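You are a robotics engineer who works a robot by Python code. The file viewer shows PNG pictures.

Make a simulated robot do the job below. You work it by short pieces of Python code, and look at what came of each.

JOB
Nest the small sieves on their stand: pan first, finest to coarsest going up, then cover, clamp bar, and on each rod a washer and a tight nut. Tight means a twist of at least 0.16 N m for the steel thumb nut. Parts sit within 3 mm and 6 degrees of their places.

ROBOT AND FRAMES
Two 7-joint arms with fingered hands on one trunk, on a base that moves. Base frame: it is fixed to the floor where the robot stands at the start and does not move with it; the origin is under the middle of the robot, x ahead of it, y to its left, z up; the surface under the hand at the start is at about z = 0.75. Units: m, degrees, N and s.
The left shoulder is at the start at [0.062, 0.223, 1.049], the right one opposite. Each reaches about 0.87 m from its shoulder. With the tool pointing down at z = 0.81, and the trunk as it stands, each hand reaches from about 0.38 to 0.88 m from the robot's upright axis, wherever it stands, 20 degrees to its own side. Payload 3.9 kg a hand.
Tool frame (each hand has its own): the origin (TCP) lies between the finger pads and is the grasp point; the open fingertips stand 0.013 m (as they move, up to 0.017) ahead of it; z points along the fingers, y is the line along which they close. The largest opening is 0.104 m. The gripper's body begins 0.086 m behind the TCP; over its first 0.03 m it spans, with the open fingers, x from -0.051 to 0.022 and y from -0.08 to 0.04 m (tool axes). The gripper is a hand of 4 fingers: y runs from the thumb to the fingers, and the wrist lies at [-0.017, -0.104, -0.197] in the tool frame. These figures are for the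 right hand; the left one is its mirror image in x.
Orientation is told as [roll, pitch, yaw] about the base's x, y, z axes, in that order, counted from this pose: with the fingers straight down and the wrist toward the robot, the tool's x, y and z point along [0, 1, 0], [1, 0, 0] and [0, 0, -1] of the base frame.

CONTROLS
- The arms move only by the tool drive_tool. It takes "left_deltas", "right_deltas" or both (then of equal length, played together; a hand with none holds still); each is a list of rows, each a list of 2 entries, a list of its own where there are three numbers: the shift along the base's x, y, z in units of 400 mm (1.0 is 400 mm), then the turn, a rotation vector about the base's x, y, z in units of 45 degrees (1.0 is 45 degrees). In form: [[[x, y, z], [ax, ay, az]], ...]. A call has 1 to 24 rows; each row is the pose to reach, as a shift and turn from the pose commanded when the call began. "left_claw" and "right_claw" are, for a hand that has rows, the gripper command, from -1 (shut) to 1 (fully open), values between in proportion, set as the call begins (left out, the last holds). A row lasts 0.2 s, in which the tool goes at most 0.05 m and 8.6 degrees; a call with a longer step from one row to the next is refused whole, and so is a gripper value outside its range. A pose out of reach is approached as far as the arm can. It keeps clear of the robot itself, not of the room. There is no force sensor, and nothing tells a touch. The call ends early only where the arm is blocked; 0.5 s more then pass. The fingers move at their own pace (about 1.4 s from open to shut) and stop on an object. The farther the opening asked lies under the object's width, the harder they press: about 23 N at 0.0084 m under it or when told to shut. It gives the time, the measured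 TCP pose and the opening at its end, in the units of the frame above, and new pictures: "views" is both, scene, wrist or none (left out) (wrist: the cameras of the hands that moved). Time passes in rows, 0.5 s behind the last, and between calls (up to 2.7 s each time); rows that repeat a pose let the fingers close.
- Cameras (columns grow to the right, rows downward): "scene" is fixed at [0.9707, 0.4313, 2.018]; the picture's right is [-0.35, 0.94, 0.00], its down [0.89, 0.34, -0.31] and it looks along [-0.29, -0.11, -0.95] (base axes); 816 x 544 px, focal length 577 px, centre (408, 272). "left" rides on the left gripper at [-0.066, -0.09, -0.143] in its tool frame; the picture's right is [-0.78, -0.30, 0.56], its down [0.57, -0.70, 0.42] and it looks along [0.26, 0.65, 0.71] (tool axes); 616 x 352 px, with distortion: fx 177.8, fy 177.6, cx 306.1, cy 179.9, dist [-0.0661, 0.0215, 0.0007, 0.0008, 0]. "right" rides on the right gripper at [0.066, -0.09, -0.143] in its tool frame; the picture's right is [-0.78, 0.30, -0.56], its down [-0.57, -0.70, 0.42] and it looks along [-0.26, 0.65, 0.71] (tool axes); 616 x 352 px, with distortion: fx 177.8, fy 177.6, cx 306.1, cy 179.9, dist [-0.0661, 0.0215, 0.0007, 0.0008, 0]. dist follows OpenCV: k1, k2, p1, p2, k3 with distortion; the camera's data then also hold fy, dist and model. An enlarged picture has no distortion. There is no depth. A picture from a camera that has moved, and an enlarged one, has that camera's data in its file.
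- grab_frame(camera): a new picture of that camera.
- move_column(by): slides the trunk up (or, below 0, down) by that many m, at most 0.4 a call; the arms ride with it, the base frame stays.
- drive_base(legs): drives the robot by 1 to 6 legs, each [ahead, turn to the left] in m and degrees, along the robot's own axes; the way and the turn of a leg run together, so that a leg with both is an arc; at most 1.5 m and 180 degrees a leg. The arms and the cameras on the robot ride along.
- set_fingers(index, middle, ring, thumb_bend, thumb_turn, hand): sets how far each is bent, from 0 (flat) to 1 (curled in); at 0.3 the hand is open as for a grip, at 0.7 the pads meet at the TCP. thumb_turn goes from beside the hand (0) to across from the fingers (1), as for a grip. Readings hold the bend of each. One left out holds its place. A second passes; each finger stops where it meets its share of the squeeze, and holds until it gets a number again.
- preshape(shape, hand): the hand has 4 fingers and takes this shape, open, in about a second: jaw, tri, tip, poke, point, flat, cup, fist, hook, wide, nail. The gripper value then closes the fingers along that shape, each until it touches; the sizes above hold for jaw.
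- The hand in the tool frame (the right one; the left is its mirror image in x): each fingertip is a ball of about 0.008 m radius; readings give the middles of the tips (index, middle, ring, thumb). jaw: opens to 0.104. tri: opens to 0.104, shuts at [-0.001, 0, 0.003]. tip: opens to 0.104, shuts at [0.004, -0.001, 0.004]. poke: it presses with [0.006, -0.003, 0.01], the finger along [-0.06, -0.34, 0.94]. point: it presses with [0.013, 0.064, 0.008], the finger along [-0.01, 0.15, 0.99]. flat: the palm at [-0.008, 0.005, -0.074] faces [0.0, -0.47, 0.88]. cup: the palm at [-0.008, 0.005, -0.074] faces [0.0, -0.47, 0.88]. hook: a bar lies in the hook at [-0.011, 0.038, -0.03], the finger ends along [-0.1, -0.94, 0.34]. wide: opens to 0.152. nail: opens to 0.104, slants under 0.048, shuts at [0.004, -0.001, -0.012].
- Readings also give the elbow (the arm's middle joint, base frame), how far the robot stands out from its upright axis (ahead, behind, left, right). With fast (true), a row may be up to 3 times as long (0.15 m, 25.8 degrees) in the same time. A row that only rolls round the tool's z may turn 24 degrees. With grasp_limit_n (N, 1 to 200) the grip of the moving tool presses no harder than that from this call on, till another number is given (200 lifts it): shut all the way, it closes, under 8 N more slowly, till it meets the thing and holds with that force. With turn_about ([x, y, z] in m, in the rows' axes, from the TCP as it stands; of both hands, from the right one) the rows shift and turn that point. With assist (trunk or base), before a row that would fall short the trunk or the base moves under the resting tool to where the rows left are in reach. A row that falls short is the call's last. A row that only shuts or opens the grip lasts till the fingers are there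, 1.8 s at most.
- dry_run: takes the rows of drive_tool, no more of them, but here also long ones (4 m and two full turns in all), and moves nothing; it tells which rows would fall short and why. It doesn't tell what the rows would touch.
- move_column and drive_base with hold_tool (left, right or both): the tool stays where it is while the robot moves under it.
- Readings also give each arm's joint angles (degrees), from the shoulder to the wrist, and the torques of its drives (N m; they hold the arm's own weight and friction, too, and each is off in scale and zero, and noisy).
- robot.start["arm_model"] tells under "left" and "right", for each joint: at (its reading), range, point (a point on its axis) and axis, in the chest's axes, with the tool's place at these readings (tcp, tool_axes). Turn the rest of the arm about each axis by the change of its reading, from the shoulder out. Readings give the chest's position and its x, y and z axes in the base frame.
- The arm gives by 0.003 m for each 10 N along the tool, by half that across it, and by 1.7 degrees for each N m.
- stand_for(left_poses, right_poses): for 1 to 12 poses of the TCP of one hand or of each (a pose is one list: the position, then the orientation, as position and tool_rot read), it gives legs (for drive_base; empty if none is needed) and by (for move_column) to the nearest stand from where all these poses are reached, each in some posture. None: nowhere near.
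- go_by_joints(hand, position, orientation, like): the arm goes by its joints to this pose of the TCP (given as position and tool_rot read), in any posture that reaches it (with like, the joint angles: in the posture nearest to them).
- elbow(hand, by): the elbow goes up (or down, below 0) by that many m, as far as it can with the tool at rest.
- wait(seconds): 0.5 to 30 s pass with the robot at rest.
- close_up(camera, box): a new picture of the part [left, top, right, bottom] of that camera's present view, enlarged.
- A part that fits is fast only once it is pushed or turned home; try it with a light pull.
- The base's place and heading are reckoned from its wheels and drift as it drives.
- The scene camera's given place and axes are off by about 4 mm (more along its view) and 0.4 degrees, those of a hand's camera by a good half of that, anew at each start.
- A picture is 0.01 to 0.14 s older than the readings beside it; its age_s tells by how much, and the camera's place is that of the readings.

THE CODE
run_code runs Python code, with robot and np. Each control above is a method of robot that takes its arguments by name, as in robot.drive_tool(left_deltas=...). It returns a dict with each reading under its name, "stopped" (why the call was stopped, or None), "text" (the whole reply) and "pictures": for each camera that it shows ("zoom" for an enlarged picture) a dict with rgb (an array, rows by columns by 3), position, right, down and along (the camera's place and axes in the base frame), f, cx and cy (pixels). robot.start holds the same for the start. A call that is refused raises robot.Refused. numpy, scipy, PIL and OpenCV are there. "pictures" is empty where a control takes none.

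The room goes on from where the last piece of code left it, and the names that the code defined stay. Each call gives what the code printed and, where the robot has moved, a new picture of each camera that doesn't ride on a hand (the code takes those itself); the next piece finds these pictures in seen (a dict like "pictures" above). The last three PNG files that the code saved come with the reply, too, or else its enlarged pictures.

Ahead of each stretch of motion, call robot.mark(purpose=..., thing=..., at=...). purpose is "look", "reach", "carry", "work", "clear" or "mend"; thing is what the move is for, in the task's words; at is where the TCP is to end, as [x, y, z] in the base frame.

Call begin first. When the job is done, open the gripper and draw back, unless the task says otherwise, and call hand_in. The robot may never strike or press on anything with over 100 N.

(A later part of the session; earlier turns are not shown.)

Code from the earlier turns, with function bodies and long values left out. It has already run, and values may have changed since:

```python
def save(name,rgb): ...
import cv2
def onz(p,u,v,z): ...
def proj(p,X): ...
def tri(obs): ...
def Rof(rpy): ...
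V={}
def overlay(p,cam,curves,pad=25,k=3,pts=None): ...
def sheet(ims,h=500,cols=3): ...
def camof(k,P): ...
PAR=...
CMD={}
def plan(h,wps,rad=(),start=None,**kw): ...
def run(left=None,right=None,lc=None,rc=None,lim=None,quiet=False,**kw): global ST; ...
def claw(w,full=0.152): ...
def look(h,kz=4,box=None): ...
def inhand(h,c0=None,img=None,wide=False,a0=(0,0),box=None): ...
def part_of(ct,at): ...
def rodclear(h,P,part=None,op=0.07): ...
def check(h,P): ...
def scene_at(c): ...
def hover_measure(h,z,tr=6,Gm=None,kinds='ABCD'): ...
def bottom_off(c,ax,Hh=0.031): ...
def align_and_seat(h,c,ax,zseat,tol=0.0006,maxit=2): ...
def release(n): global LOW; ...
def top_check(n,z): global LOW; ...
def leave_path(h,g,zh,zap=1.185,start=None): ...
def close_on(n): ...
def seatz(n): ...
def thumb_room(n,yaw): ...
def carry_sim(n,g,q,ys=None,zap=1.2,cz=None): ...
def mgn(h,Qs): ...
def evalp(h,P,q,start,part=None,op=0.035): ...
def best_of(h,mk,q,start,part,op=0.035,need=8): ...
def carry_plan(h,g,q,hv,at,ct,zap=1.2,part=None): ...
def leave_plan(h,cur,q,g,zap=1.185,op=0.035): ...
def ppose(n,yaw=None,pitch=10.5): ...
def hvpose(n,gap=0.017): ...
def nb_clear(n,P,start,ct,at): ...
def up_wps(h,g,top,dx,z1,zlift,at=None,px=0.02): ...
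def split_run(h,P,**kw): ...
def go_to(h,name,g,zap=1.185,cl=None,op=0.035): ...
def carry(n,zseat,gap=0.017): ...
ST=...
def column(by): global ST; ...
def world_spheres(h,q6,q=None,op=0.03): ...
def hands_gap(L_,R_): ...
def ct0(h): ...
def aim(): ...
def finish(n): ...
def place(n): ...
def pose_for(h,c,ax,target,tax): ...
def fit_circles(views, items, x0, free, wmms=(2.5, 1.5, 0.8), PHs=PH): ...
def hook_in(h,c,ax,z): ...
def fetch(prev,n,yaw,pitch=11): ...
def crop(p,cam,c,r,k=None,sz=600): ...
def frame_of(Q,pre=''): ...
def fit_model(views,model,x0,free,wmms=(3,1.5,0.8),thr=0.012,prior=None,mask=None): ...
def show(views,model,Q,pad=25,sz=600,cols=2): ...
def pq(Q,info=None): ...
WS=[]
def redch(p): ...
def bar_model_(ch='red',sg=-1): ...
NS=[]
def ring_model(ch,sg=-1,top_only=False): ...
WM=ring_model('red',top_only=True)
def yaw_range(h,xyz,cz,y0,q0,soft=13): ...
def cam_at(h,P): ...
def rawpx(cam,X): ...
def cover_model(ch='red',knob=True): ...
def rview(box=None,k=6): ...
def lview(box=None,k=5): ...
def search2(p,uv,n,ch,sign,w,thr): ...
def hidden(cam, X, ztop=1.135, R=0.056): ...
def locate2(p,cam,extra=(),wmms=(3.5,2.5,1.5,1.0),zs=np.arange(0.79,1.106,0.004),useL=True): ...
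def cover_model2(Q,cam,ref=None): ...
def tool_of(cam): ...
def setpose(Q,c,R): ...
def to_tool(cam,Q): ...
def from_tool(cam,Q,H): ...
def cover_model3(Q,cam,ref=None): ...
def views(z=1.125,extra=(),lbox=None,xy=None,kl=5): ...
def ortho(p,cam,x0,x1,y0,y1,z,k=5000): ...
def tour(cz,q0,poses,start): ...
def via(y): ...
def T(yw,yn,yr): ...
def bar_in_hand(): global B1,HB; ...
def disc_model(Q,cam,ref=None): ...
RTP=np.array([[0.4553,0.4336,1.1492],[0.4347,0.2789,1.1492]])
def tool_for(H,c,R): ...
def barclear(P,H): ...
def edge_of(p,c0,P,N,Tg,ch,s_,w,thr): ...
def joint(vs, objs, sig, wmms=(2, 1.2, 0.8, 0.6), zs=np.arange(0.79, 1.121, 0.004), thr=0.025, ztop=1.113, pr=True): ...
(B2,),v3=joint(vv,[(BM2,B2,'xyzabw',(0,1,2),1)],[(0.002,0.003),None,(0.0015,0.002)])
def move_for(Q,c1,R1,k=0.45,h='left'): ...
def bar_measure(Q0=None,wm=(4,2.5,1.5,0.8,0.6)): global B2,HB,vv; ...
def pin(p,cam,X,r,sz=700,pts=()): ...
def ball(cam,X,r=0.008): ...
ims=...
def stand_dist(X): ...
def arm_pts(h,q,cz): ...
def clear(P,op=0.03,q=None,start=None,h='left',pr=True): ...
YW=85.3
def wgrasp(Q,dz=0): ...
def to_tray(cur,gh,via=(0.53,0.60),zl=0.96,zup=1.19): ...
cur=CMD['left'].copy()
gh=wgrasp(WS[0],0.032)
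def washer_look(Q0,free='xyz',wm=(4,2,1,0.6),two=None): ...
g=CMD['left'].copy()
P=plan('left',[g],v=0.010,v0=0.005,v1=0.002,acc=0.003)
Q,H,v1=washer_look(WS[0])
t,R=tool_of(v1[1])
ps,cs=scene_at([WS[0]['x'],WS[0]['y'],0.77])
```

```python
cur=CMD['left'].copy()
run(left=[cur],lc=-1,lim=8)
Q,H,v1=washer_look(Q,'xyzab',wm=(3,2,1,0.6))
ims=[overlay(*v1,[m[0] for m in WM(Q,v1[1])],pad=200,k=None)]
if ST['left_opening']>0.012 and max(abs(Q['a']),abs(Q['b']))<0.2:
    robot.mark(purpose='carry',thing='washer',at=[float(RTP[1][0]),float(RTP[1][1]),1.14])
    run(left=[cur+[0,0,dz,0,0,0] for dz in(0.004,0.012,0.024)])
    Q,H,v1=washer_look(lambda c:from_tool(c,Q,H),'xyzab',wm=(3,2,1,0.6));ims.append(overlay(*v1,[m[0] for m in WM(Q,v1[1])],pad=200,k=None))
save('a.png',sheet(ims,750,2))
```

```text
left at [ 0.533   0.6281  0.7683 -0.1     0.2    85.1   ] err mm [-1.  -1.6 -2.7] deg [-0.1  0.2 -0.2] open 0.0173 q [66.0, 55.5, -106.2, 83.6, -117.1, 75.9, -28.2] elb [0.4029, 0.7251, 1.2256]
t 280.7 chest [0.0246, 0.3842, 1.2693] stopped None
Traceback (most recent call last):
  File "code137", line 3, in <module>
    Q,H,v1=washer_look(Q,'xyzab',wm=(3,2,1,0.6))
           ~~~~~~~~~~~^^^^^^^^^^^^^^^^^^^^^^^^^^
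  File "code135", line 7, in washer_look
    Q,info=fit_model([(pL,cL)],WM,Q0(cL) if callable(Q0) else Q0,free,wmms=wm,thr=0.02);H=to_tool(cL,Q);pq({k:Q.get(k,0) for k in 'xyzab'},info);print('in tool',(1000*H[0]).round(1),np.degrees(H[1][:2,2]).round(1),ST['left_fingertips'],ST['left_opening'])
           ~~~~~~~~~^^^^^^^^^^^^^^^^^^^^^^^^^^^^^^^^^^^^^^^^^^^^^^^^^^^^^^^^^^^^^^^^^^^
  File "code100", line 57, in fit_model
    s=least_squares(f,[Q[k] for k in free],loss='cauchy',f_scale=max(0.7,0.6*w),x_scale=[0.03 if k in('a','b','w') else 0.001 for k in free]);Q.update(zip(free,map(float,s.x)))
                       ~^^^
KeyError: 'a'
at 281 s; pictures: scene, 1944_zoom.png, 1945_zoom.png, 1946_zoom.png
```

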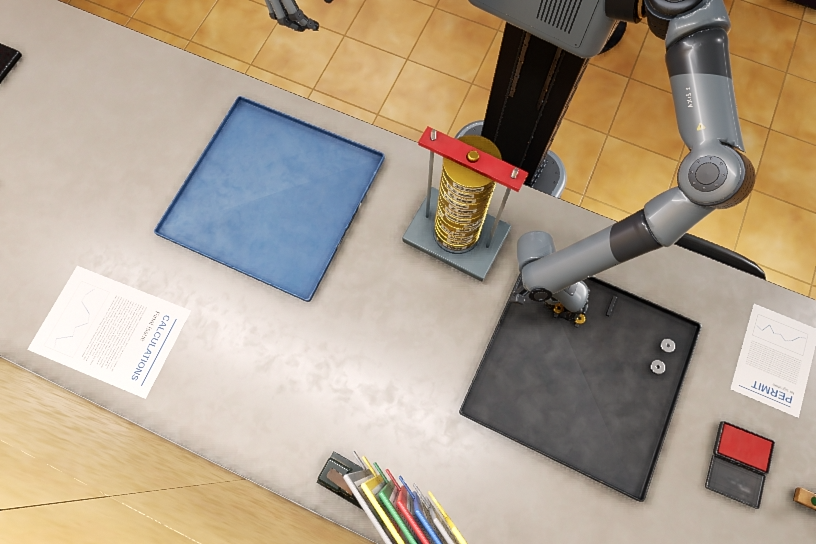

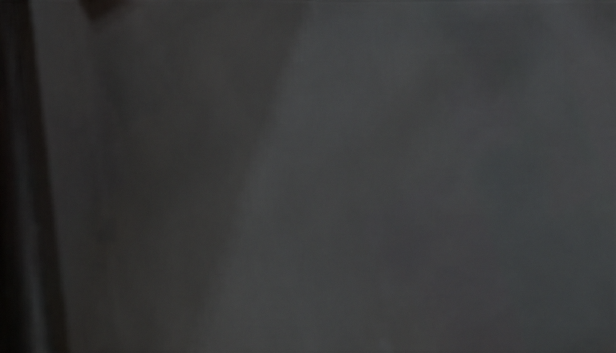

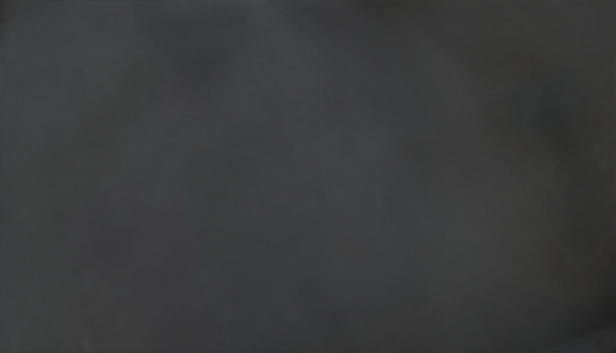

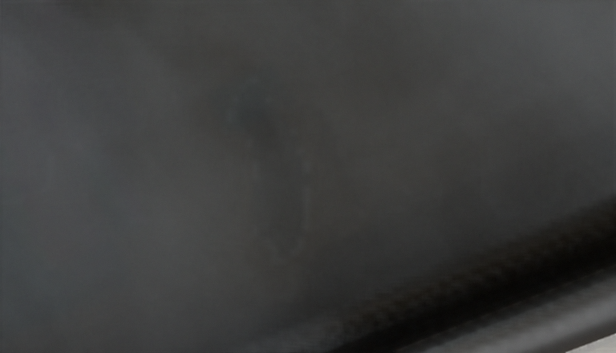

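```python
for Q_ in WS+NS: Q_.update(a=0.,b=0.)
Q.update(a=0.,b=0.)
Q,H,v1=washer_look(Q,'xyzab',wm=(3,2,1,0.6))
ims=[overlay(*v1,[m[0] for m in WM(Q,v1[1])],pad=200,k=None)]
if ST['left_opening']>0.012 and max(abs(Q['a']),abs(Q['b']))<0.2:
    robot.mark(purpose='carry',thing='washer',at=[float(RTP[1][0]),float(RTP[1][1]),1.14])
    run(left=[cur+[0,0,dz,0,0,0] for dz in(0.004,0.012,0.024)])
    Q,H,v1=washer_look(lambda c:from_tool(c,Q,H),'xyzab',wm=(3,2,1,0.6));ims.append(overlay(*v1,[m[0] for m in WM(Q,v1[1])],pad=200,k=None))
save('a.png',sheet(ims,750,2))
```

```text
{'x': 0.5311, 'y': 0.6276, 'z': 0.7661, 'a': -1.29, 'b': 0.15} {0: (42, 35, 0.33)}
in tool [2.8 0.3 2.8] [ 1.3 -0.1] [[-0.0076, 0.0142, 0.004], [0.0108, 0.0182, 0.004], [0.0302, 0.0113, 0.0008], [-0.0006, -0.0161, 0.0024]] 0.0173
left at [ 0.5333  0.627   0.791  -0.1     0.2    85.    ] err mm [-0.7 -2.7 -4. ] deg [-0.1  0.2 -0.3] open 0.0156 q [68.2, 58.5, -105.9, 87.6, -116.4, 77.8, -28.4] elb [0.3976, 0.7303, 1.2403]
t 281.8 chest [0.0245, 0.3843, 1.2693] stopped None
{'x': 0.5282, 'y': 0.6343, 'z': 0.7788, 'a': -5.43, 'b': -2.36} {0: (29, 21, 0.64)}
in tool [ 6.8  6.8 12.5] [ 5.2 -3.1] [[-0.008, 0.0122, 0.0033], [0.0113, 0.0161, 0.0048], [0.0305, 0.0098, 0.0002], [-0.0008, -0.0122, 0.0021]] 0.0156
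at 282 s; pictures: scene, a.png
```

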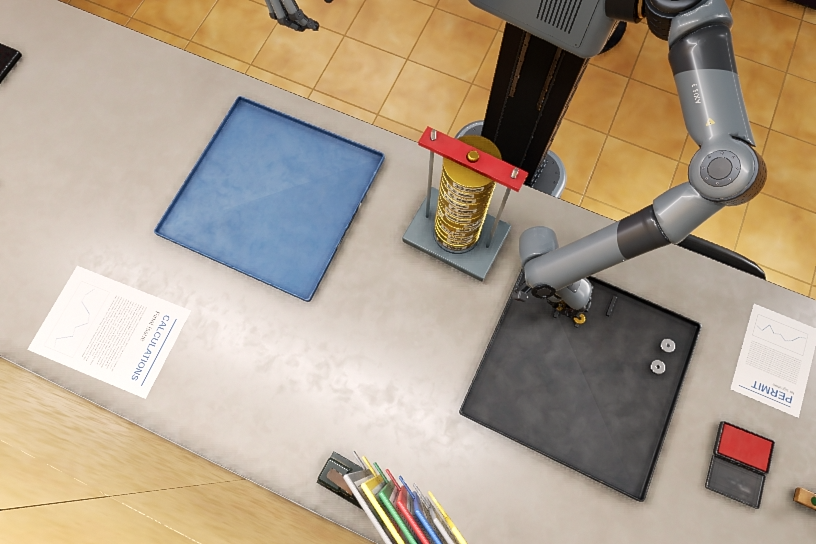

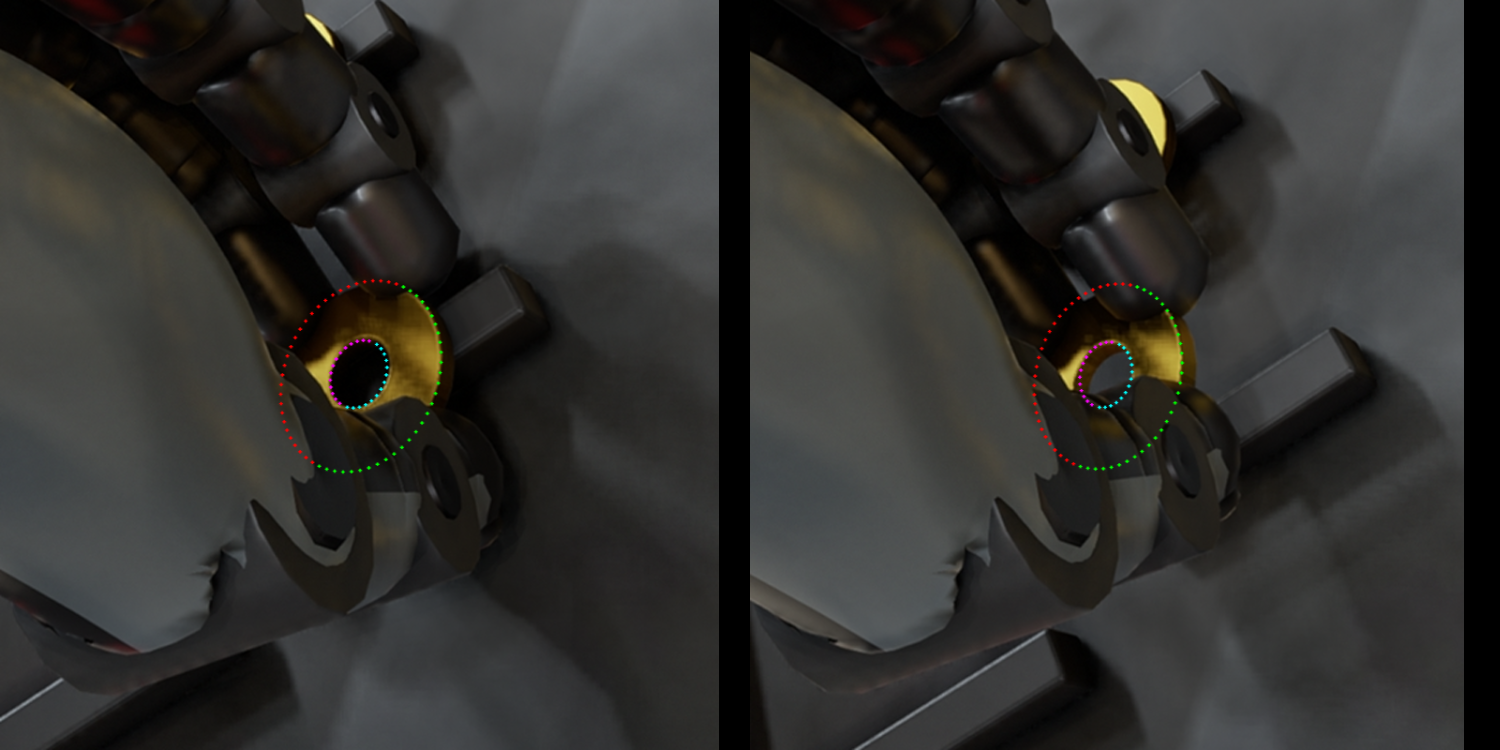

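```python
t,R=tool_of(v1[1]);c0=t+R@[0.002,0.002,0.006]
ps,cs=scene_at(c0);redch(ps)
pR,cR=look('right',6,[150,100,300,250]);redch(pR);print(rawpx(cam_at('right',CMD['right']),c0))
def gam(im,g=0.6): return (255*(im/255.)**g).astype(np.uint8)
save('a.png',sheet([gam(crop(*v1,c0,0.028,sz=750)),gam(crop(ps,cs,c0,0.028,sz=750))],750,2));print(ST['left_bend'])
```

```text
[[162.7521 190.504 ]]
[0.69, 0.63, 0.68, 0.64, 1.0]
at 282 s; pictures: a.png
```

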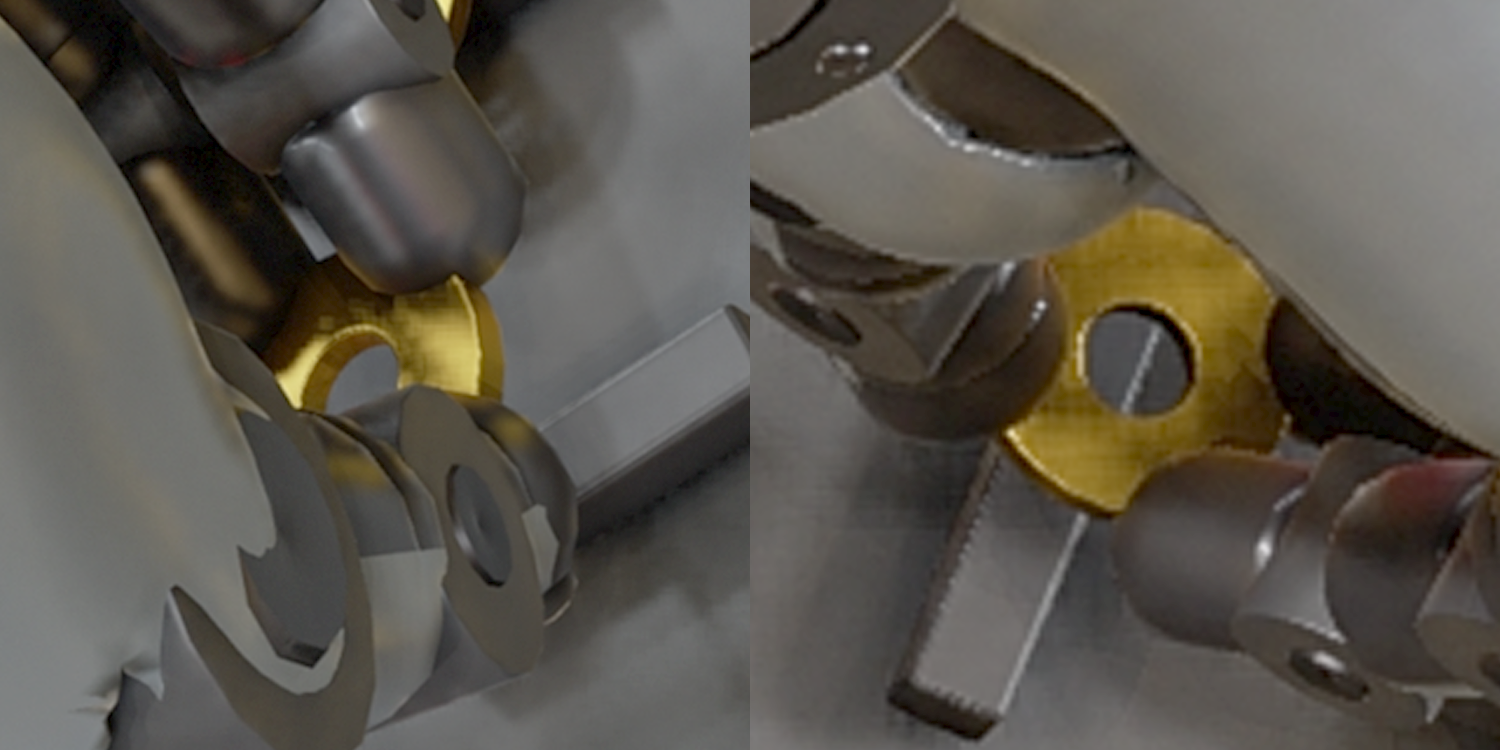

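```python
def yelch(p):
    f=cv2.GaussianBlur(p['rgb'].astype(np.float32),(0,0),0.7);p['rb']=(f[...,0]-f[...,2])/200;return p
def tipmask(cam,tips,P,r=0.0092):
    # points neither inside nor behind a fingertip
    ok=np.ones(len(P),bool)
    for T_ in tips:
        for X in np.linspace(T_[0],T_[1],6):
            v=cam['position']-P;v/=np.linalg.norm(v,axis=1)[:,None];s=np.clip(((X-P)*v).sum(1),0,None);ok&=np.linalg.norm(P+v*s[:,None]-X,axis=1)>r
    return ok
def tip_caps(cam):
    t,R=tool_of(cam);o=[]
    for j,T_ in enumerate(np.array(ST['left_fingertips'])):
        d=np.array([0,0.55*(1 if j<3 else -0.8),-0.83]);o.append((t+R@(T_-0.003*d),t+R@(T_+0.02*d)))
    return o
def wmodel(Q,cam,ref=None):
    c,R=frame_of(Q);rf=ref or Q;c0,R0=frame_of(rf);v=R0.T@(cam['position']-c0);a=np.arctan2(v[1],v[0]);T=Q['T'];o=[]
    ph=np.linspace(-1.52,1.52,40)
    for aa,z in((a+np.pi,0),(a,-T)):
        d=np.c_[np.cos(aa+ph),np.sin(aa+ph),0*ph];o.append((d*Q['R']+[0,0,z],d))
    off=rf['T']*np.hypot(*v[:2])/abs(v[2]);hw=np.arccos(min(off/2/rf['r'],0.8))*0.9;ph=np.linspace(-hw,hw,20)
    for aa,z in((a,0),(a+np.pi,-T)):
        d=np.c_[np.cos(aa+ph),np.sin(aa+ph),0*ph];o.append((d*Q['r']+[0,0,z],-d))
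    return [(c+P@R.T,N@R.T,np.cross(N,[0,0,1.])@R.T,'rb',-1) for P,N in o]
vw=[(yelch(v1[0]),v1[1]),(yelch(ps),cs)];TP=tip_caps(v1[1]);best=None
for dz in(0.004,0.007,0.010):
    c0=t+R@[0.002,0.002,dz]
    Q,info=fit_model(vw,wmodel,dict(WS[0],x=c0[0],y=c0[1],z=c0[2],T=0.003,R=0.0121,r=0.0042),'xyzab',wmms=(3,2,1,0.6),thr=0.02,mask=lambda vi,P:tipmask(vw[vi][1],TP,P));pq(Q,info)
    n=sum(v[1] for v in info.values())
    if best is None or n>best[0]: best=(n,Q)
Q=best[1];H=to_tool(v1[1],Q);print((1000*H[0]).round(1),np.degrees(H[1][:2,2]).round(1))
save('a.png',gam(show(vw,wmodel,Q,pad=60,sz=750),0.7))
```

```text
{'x': 0.5296, 'y': 0.6307, 'z': 0.7838, 'R': 0.0121, 'r': 0.0042, 'T': 0.003, 'a': -1.35, 'b': 0.24} {0: (26, 23, 0.32), 1: (44, 32, 0.53)}
{'x': 0.53, 'y': 0.631, 'z': 0.7844, 'R': 0.0121, 'r': 0.0042, 'T': 0.003, 'a': 1.45, 'b': 7.4} {0: (23, 22, 0.23), 1: (55, 32, 0.95)}
{'x': 0.4958, 'y': 0.6466, 'z': 0.6825, 'R': 0.0121, 'r': 0.0042, 'T': 0.003, 'a': 21.61, 'b': -6.15} {1: (54, 52, 0.24)}
[5.1 3.2 7.5] [ 1.4 -0.2]
at 282 s; pictures: a.png
```

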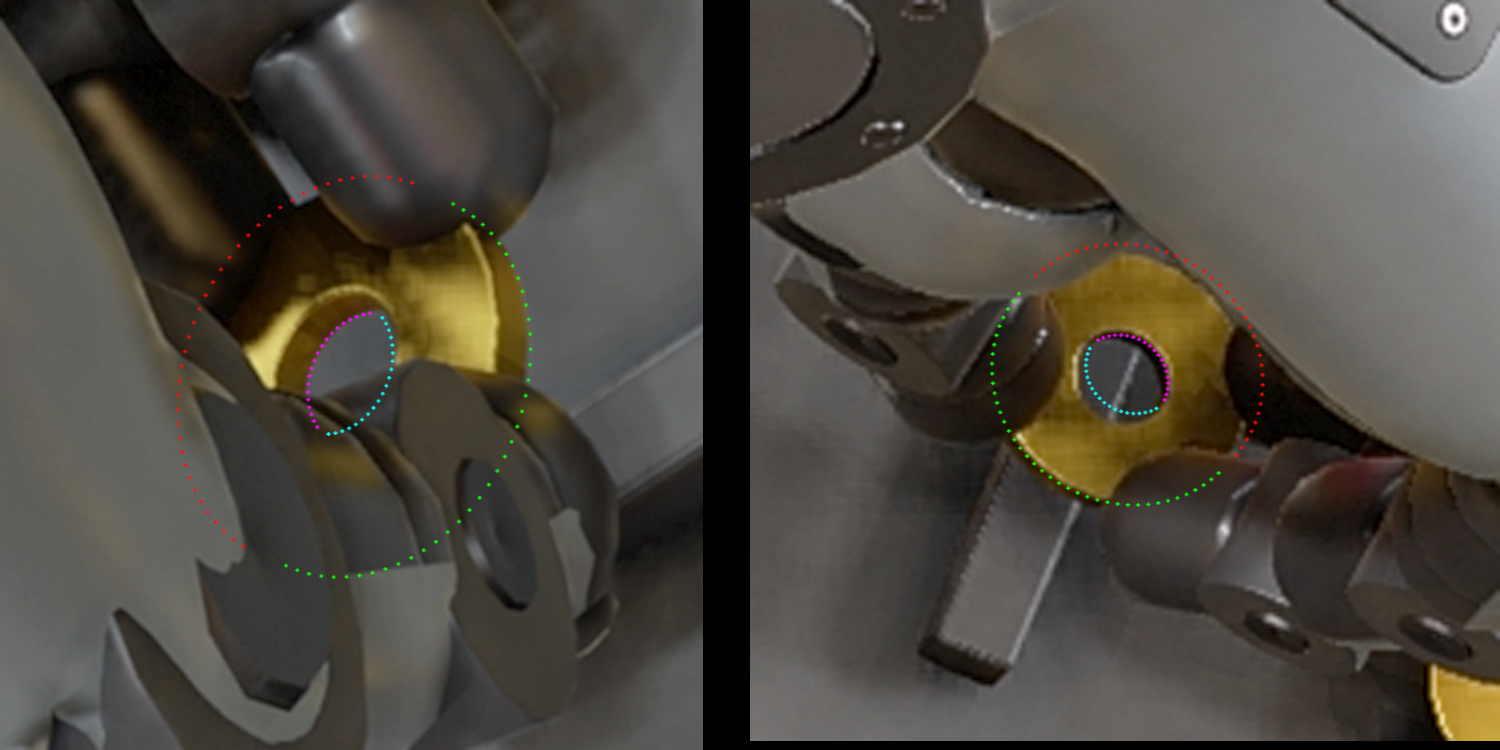

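```python
cur=CMD['left'].copy();im0=gam(crop(*v1,tool_of(v1[1])[0]+tool_of(v1[1])[1]@[0.002,0.002,0.006],0.028,sz=600))
run(left=[cur+[0,0.001,0.008,0,0,0],cur+[0.001,0.003,0.02,0,0,0]],lim=5);print(ST['left_fingertips'])
pL,cL=look('left',6,[255,130,430,320]);t,R=tool_of(cL);c0=t+R@[0.002,0.002,0.006];ps,cs=scene_at(c0)
save('a.png',sheet([im0,gam(crop(pL,cL,c0,0.028,sz=600)),gam(crop(ps,cs,c0,0.028,sz=600))],600,3))
```

```text
left at [ 0.534   0.6317  0.8117 -0.1     0.2    85.    ] err mm [-1.  -1.  -3.3] deg [-0.1  0.2 -0.3] open 0.0119 q [70.1, 61.6, -105.8, 91.0, -115.8, 79.0, -29.0] elb [0.3939, 0.7384, 1.2545]
t 282.7 chest [0.0243, 0.3844, 1.2693] stopped None
[[-0.008, 0.0122, 0.0033], [0.0104, 0.015, 0.0035], [0.0295, 0.0086, -0.0004], [-0.0007, -0.0149, 0.003]]
at 283 s; pictures: scene, a.png
```

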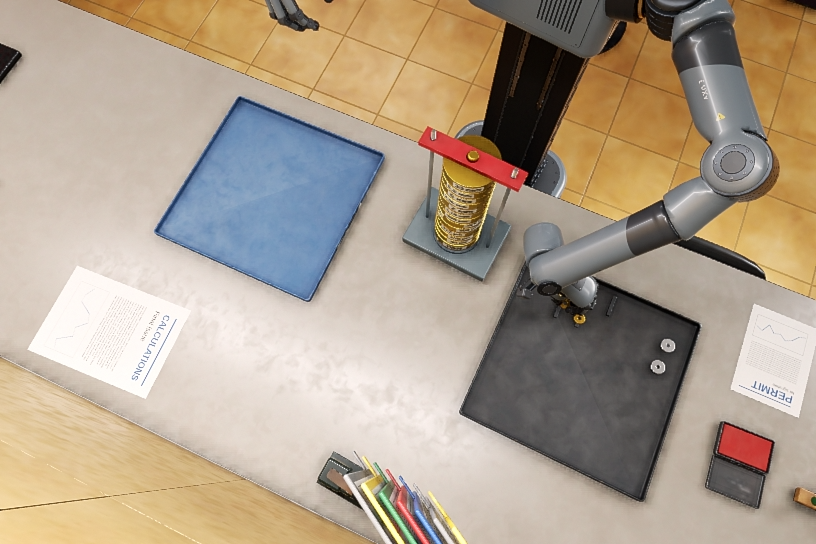

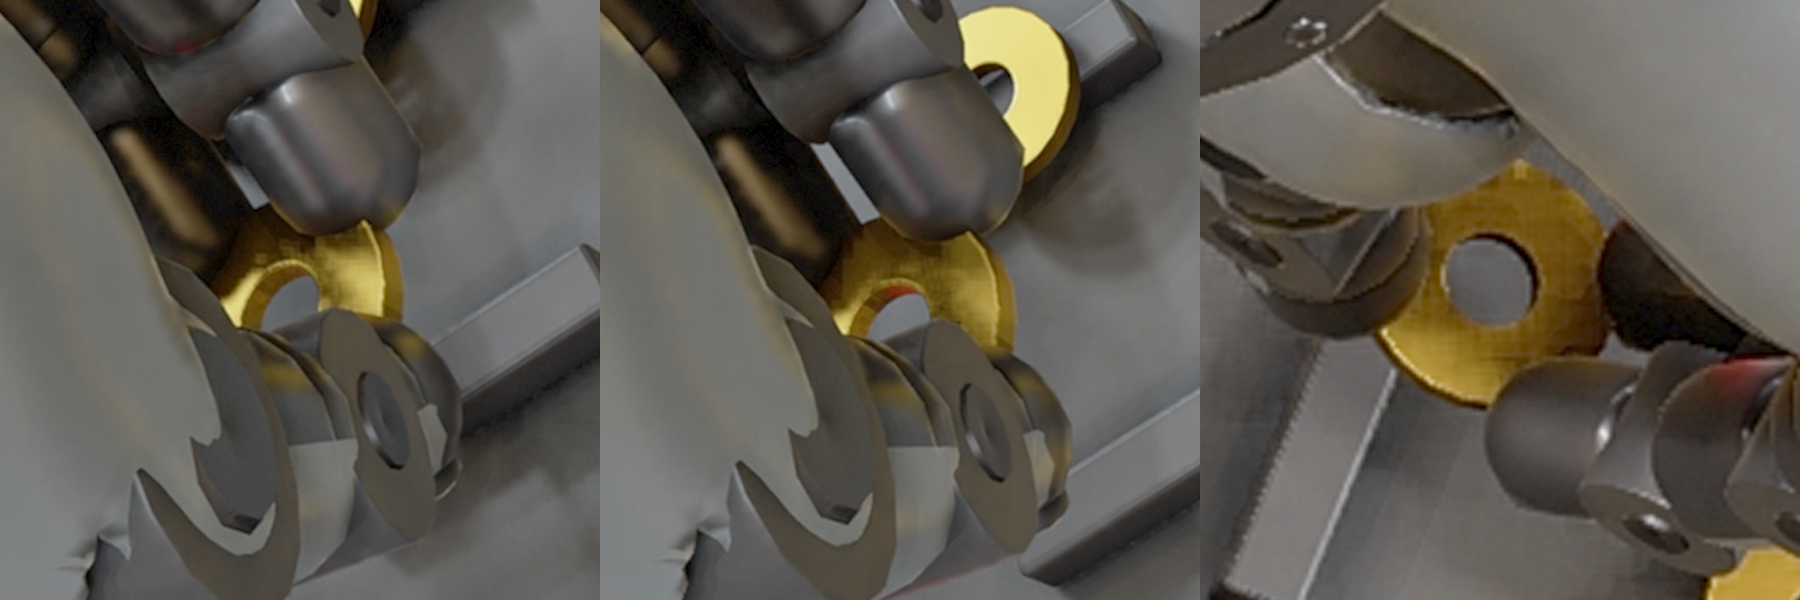

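```python
def to_rod(cur,hv,via=(0.53,0.60),zl=0.96,zup=1.195,first=None):
    f=first if first is not None else np.r_[cur[0]+0.02,max(cur[1],0.66),zl,cur[3:]]
    return plan('left',[f,[*via,zup+0.004,0,0,cur[5]*0.5+hv[5]*0.5],np.r_[hv[:2],zup,hv[3:]],hv],[(0.08,0.1),(0.1,0.08),(0.05,min(0.02,zup-hv[2]-0.005))],start=cur,v0=0.008,v1=0.005,acc=0.012,v=0.048)
HW=(np.array([0.0042,0.0015,0.0075]),H[1]);cur=CMD['left'].copy()
hv=np.r_[np.array([*RTP[1][:2],1.1492+0.0135])-Rof([0,0,YW])@HW[0],0,0,YW]+[0,0,0.002,0,0,0];print(hv)
P=to_rod(cur,hv,via=(0.53,0.57));hd,fd,Qs=clear(P,0.016);check('left',P)
assert min(hd[:-3])>20
robot.mark(purpose='carry',thing='washer',at=list(map(float,hv[:3])))
run(left=P)
vv=views(z=1.15,lbox=[215,40,520,352],xy=RTP[1][:2],kl=6)
t,R=tool_of(vv[0][1]);c0=t+R@HW[0];print(c0)
save('a.png',sheet([gam(crop(p,c,c0,0.035,sz=700),0.8) for p,c in vv],700,2));save('b.png',cv2.resize(vv[0][0]['rgb'],None,fx=0.4,fy=0.4,interpolation=cv2.INTER_AREA))
```

```text
[ 0.4388  0.2771  1.1722  0.      0.     85.3   ]
rows 18 hand [40, 44, 38, 37, 40, 53, 72, 92, 115, 98, 74, 46, 32, 35, 44, 28, 21, 12] forearm 107 206 margin 3(j6) [ 134.   24. -114.   83.  -50.  102.  -22.]
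left at [ 0.4388  0.2774  1.1703  0.1    -0.2    85.    ] err mm [ 0.   0.3 -1.9] deg [ 0.1 -0.2 -0.3] open 0.0001 q [132.0, 24.5, -111.8, 82.8, -52.1, 103.0, -20.8] elb [0.361, 0.4906, 1.4844]
t 286.8 chest [0.025, 0.3841, 1.2704] stopped None
{'d_mm': [-0.8, 2.2, -1.2], 'd_deg': [-0.02, -0.18, -0.0], 'rods': [('R', 43)], 'plate': [(1, 10), (2, 6)], 'ex': 0, 'med': 0.29}
{'d_mm': [0.8, 0.3, -0.7], 'd_deg': [-0.0, -0.07, -0.05], 'rods': [('R', 63)], 'plate': [(0, 19), (2, 8)], 'ex': 0, 'med': 0.2}
[0.4334 0.2807 1.1609]
at 287 s; pictures: scene, a.png, b.png
```

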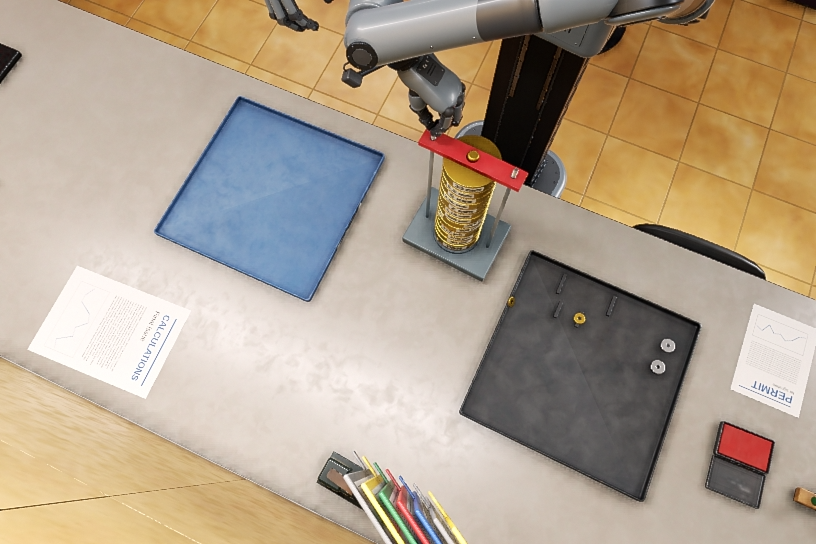

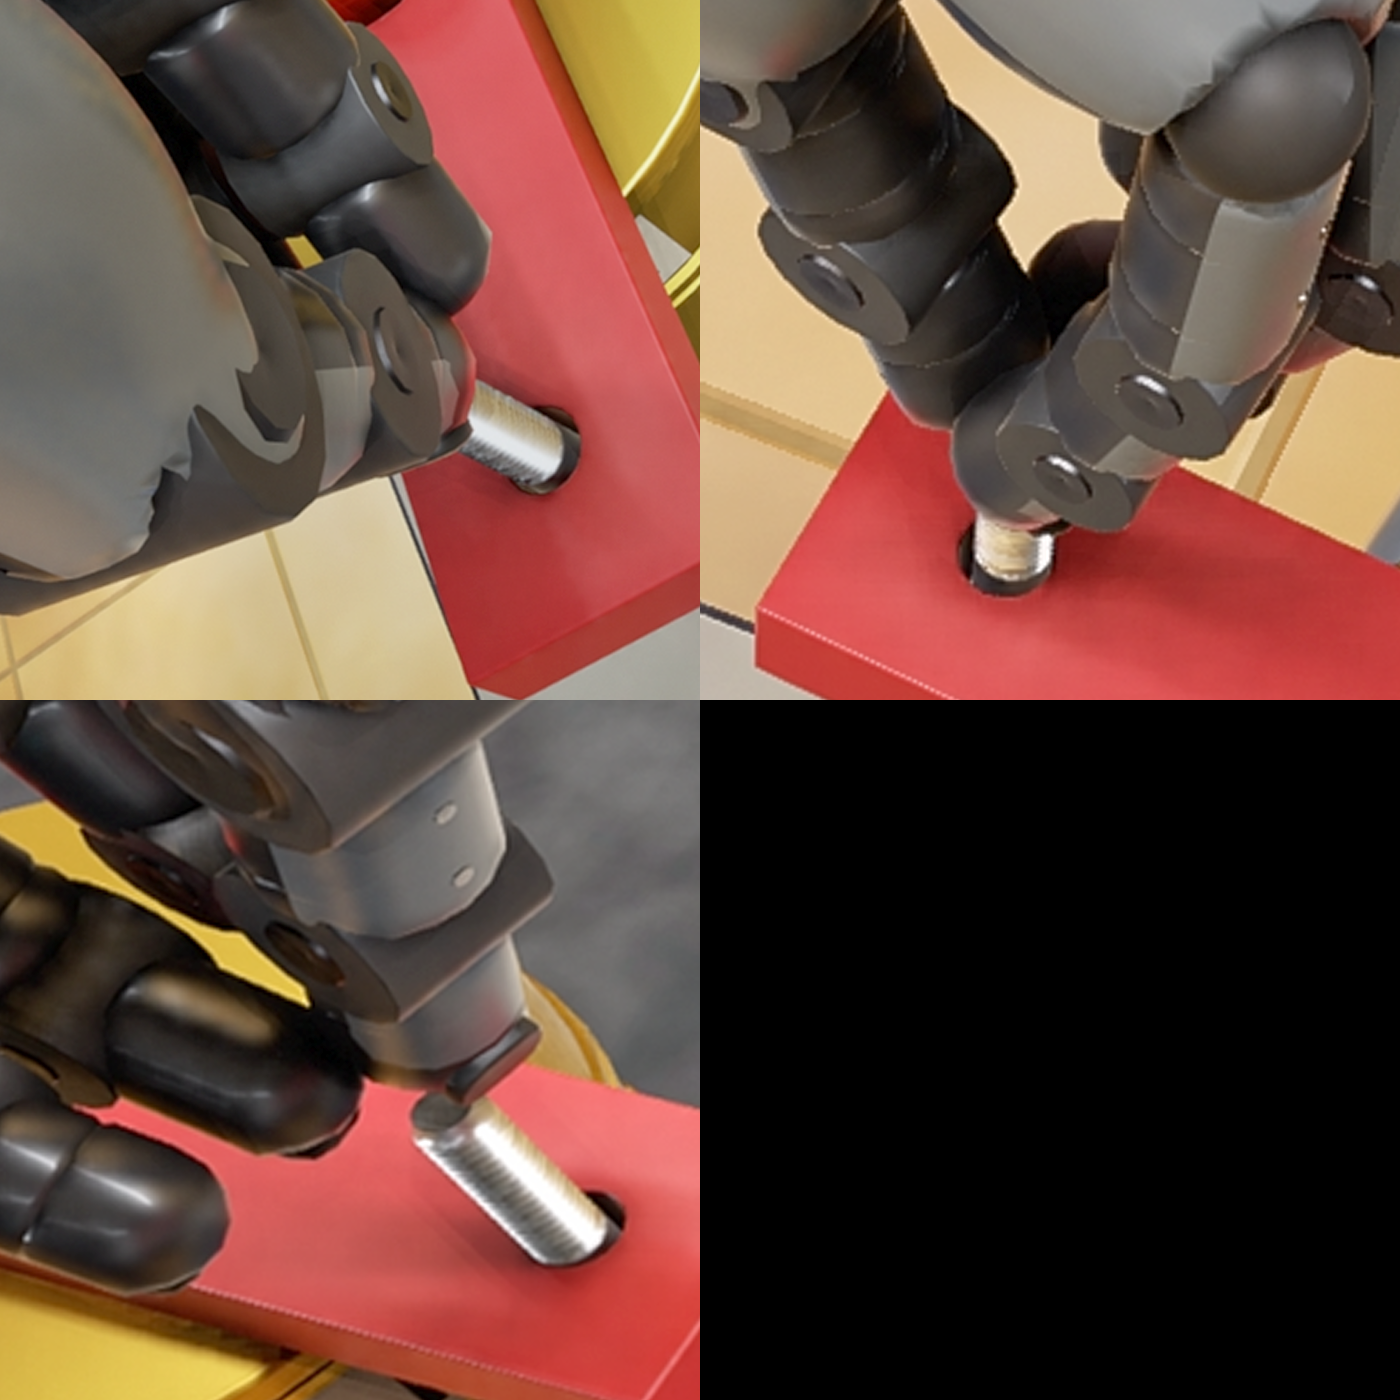

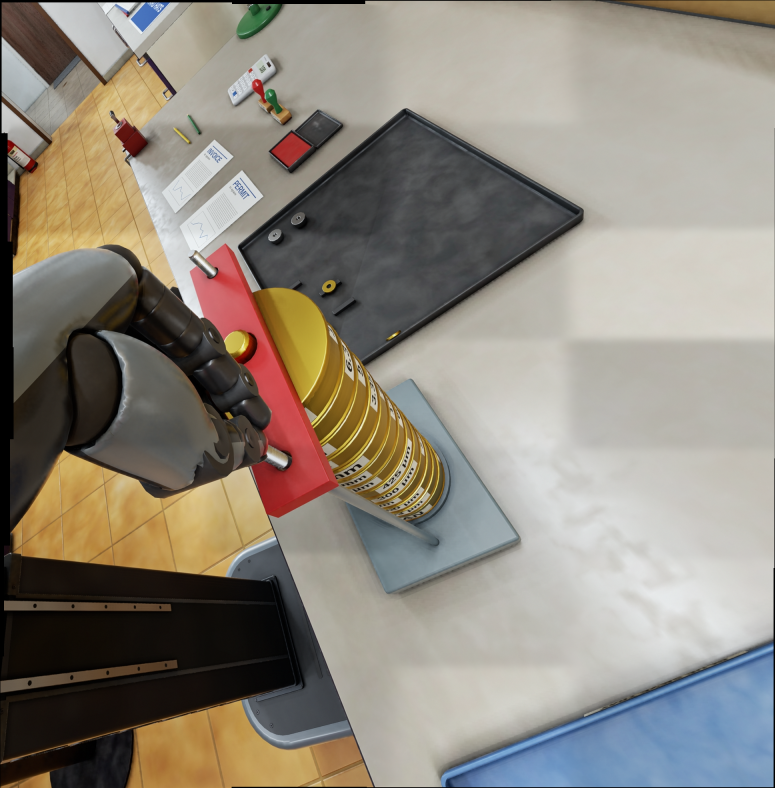

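```python
cs0=camof('S0',PAR);u=(np.array([511,301.])-[408,272])/576.9*V['S0']['f']+[V['S0']['cx'],V['S0']['cy']];c0=onz(cs0,*u,0.76);print(c0)
ps,cs=scene_at(c0);vw=[(yelch(ps),cs),(yelch(vv[0][0]),vv[0][1]),(yelch(vv[2][0]),vv[2][1])]
save('a.png',sheet([gam(crop(p,c,c0,0.035,sz=700),0.7) for p,c in vw],700,2));save('b.png',ps['rgb'])
```

```text
[0.5531 0.5249 0.76  ]
at 287 s; pictures: a.png, b.png
```

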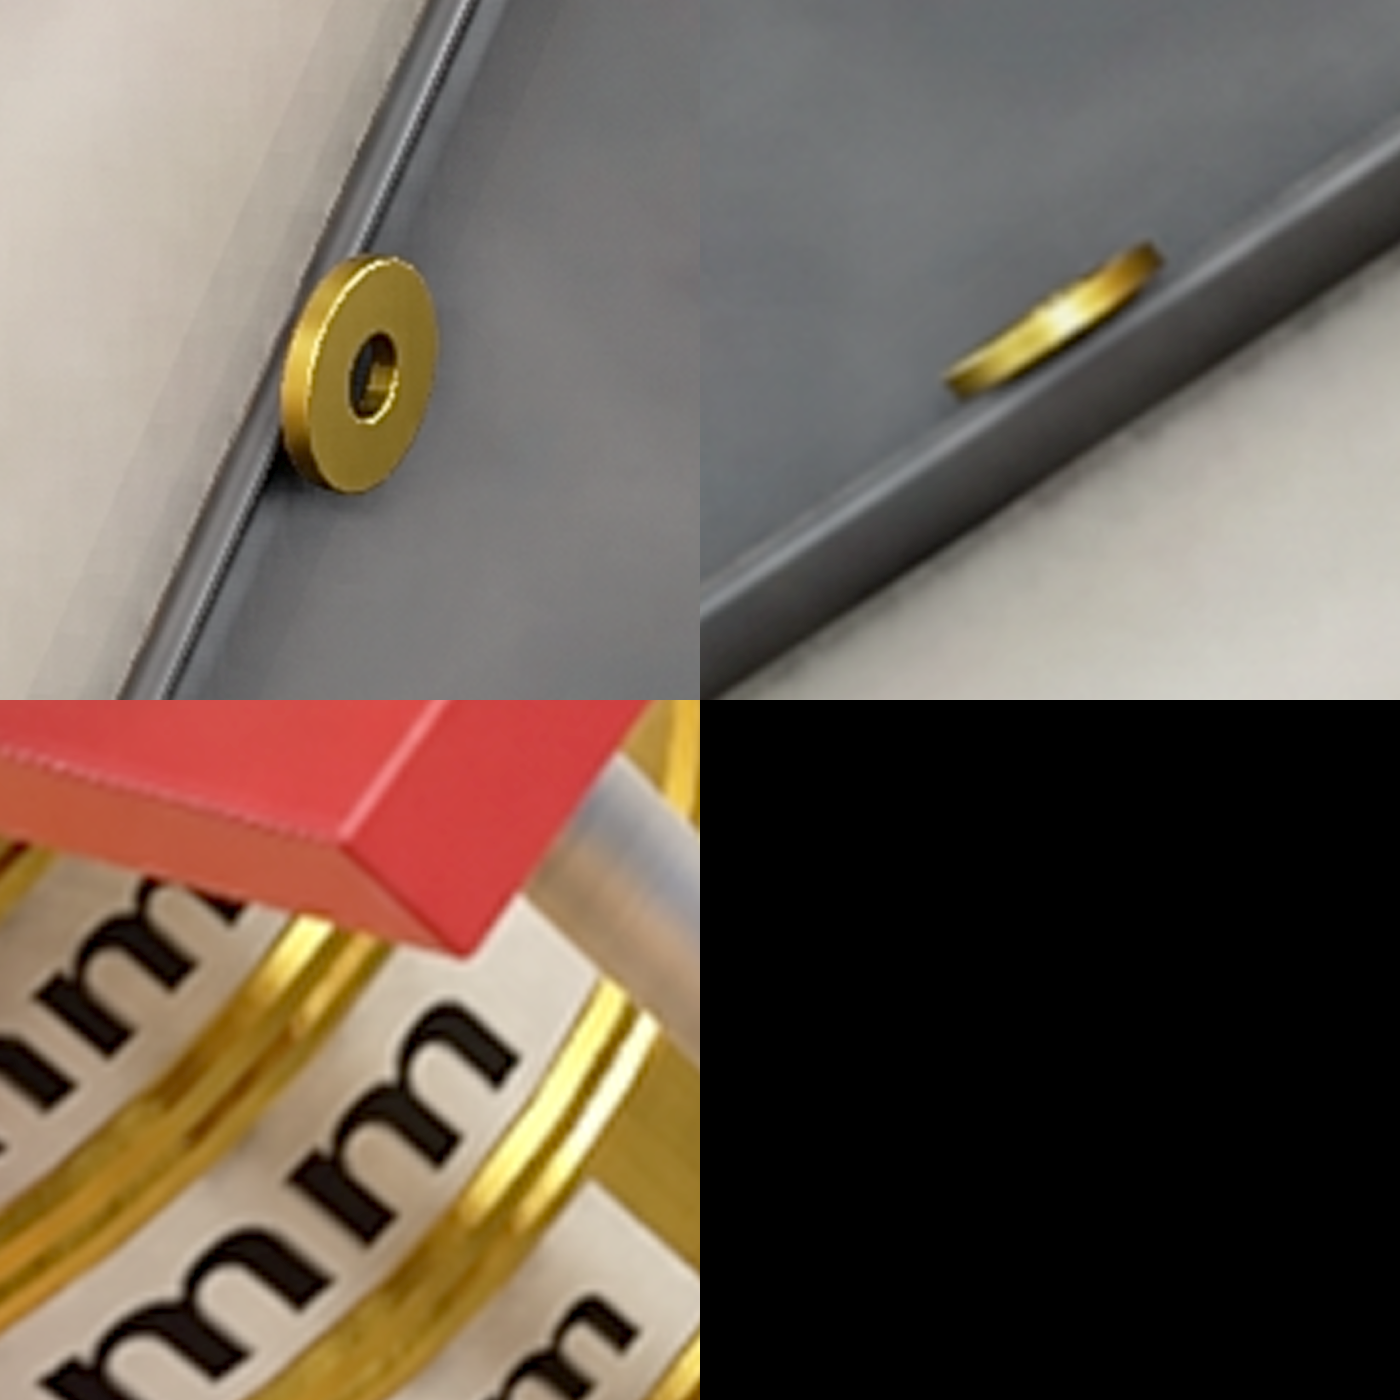

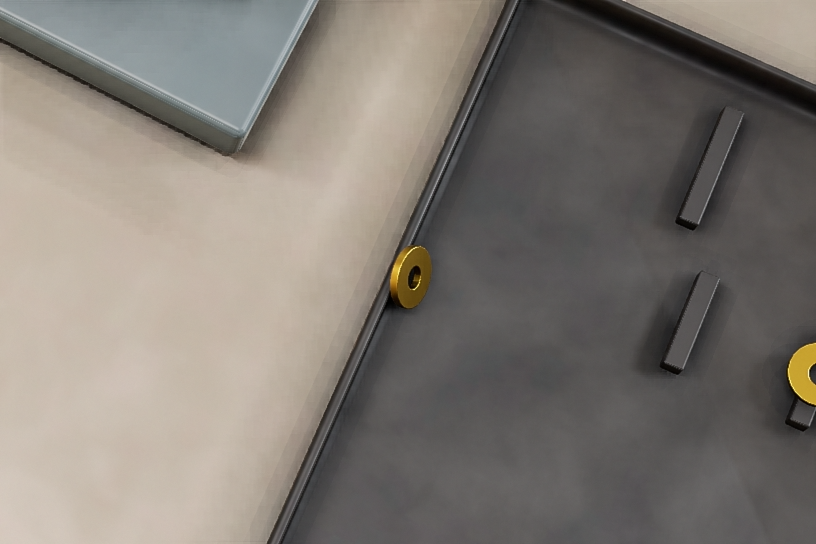

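```python
def lean_model(Q,cam,ref=None):
    def fr(Q):
        n=np.array([-np.sin(Q['w'])*np.sin(Q['b']),np.cos(Q['w'])*np.sin(Q['b']),np.cos(Q['b'])]);e1=np.array([np.cos(Q['w']),np.sin(Q['w']),0]);return np.array([Q['x'],Q['y'],Q['z']]),np.array([e1,np.cross(n,e1),n]).T
    c,R=fr(Q);c0,R0=fr(ref or Q);v=R0.T@(cam['position']-c0);a=np.arctan2(v[1],v[0]);T=Q['T']/2*np.sign(v[2]);o=[];ph=np.linspace(-1.52,1.52,30)
    for aa,z in((a+np.pi,T),(a,-T)):
        d=np.c_[np.cos(aa+ph),np.sin(aa+ph),0*ph];o.append((d*Q['R']+[0,0,z],d))
    return [(c+P@R.T,N@R.T,np.cross(N,[0,0,1.])@R.T,'rb',-1) for P,N in o]
c1,e=tri([(cs,*(proj(cs,c0)[0]+np.array([10,23])*0.035*cs['f']/((c0-cs['position'])@cs['along'])/350)),(vw[1][1],*(proj(vw[1][1],c0)[0]+np.array([5,-30])*0.035*vw[1][1]['f']/((c0-vw[1][1]['position'])@vw[1][1]['along'])/350))]);print(c1,e)
LW,info=fit_model(vw[:2],lean_model,dict(x=c1[0],y=c1[1],z=c1[2],w=-0.2,b=1.05,R=0.012,T=0.0035),'xyzwb',wmms=(3,2,1,0.8),thr=0.02);pq(LW,info)
LW,info=fit_model(vw[:2],lean_model,LW,'xyzwbT',wmms=(1,0.8),thr=0.02);pq(LW,info);print('lowest',LW['z']-0.012*np.sin(LW['b'])-LW['T']/2*np.cos(LW['b']),'top',LW['z']+0.012*np.sin(LW['b'])+LW['T']/2*np.cos(LW['b']))
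save('a.png',gam(show(vw[:2],lean_model,LW,pad=30,sz=600),0.7))
save('b.png',np.hstack([ortho(p,c,0.50,0.60,0.50,0.57,0.764,k=8000) for p,c in(vw[0],vw[1],(V['L2'],camof('L2',PAR)))]))
```

```text
[0.5554 0.5265 0.7612] [0.0, 0.0]
{'x': 0.5555, 'y': 0.5264, 'z': 0.7613, 'w': -5.07, 'b': 57.72, 'R': 0.012, 'T': 0.0035} {0: (60, 58, 0.26), 1: (58, 58, 0.28)}
{'x': 0.5555, 'y': 0.5264, 'z': 0.7613, 'w': -5.2, 'b': 57.57, 'R': 0.012, 'T': 0.0033} {0: (60, 58, 0.27), 1: (58, 58, 0.29)}
lowest 0.7503105964178325 top 0.7723600625151807
at 287 s; pictures: a.png, b.png
```

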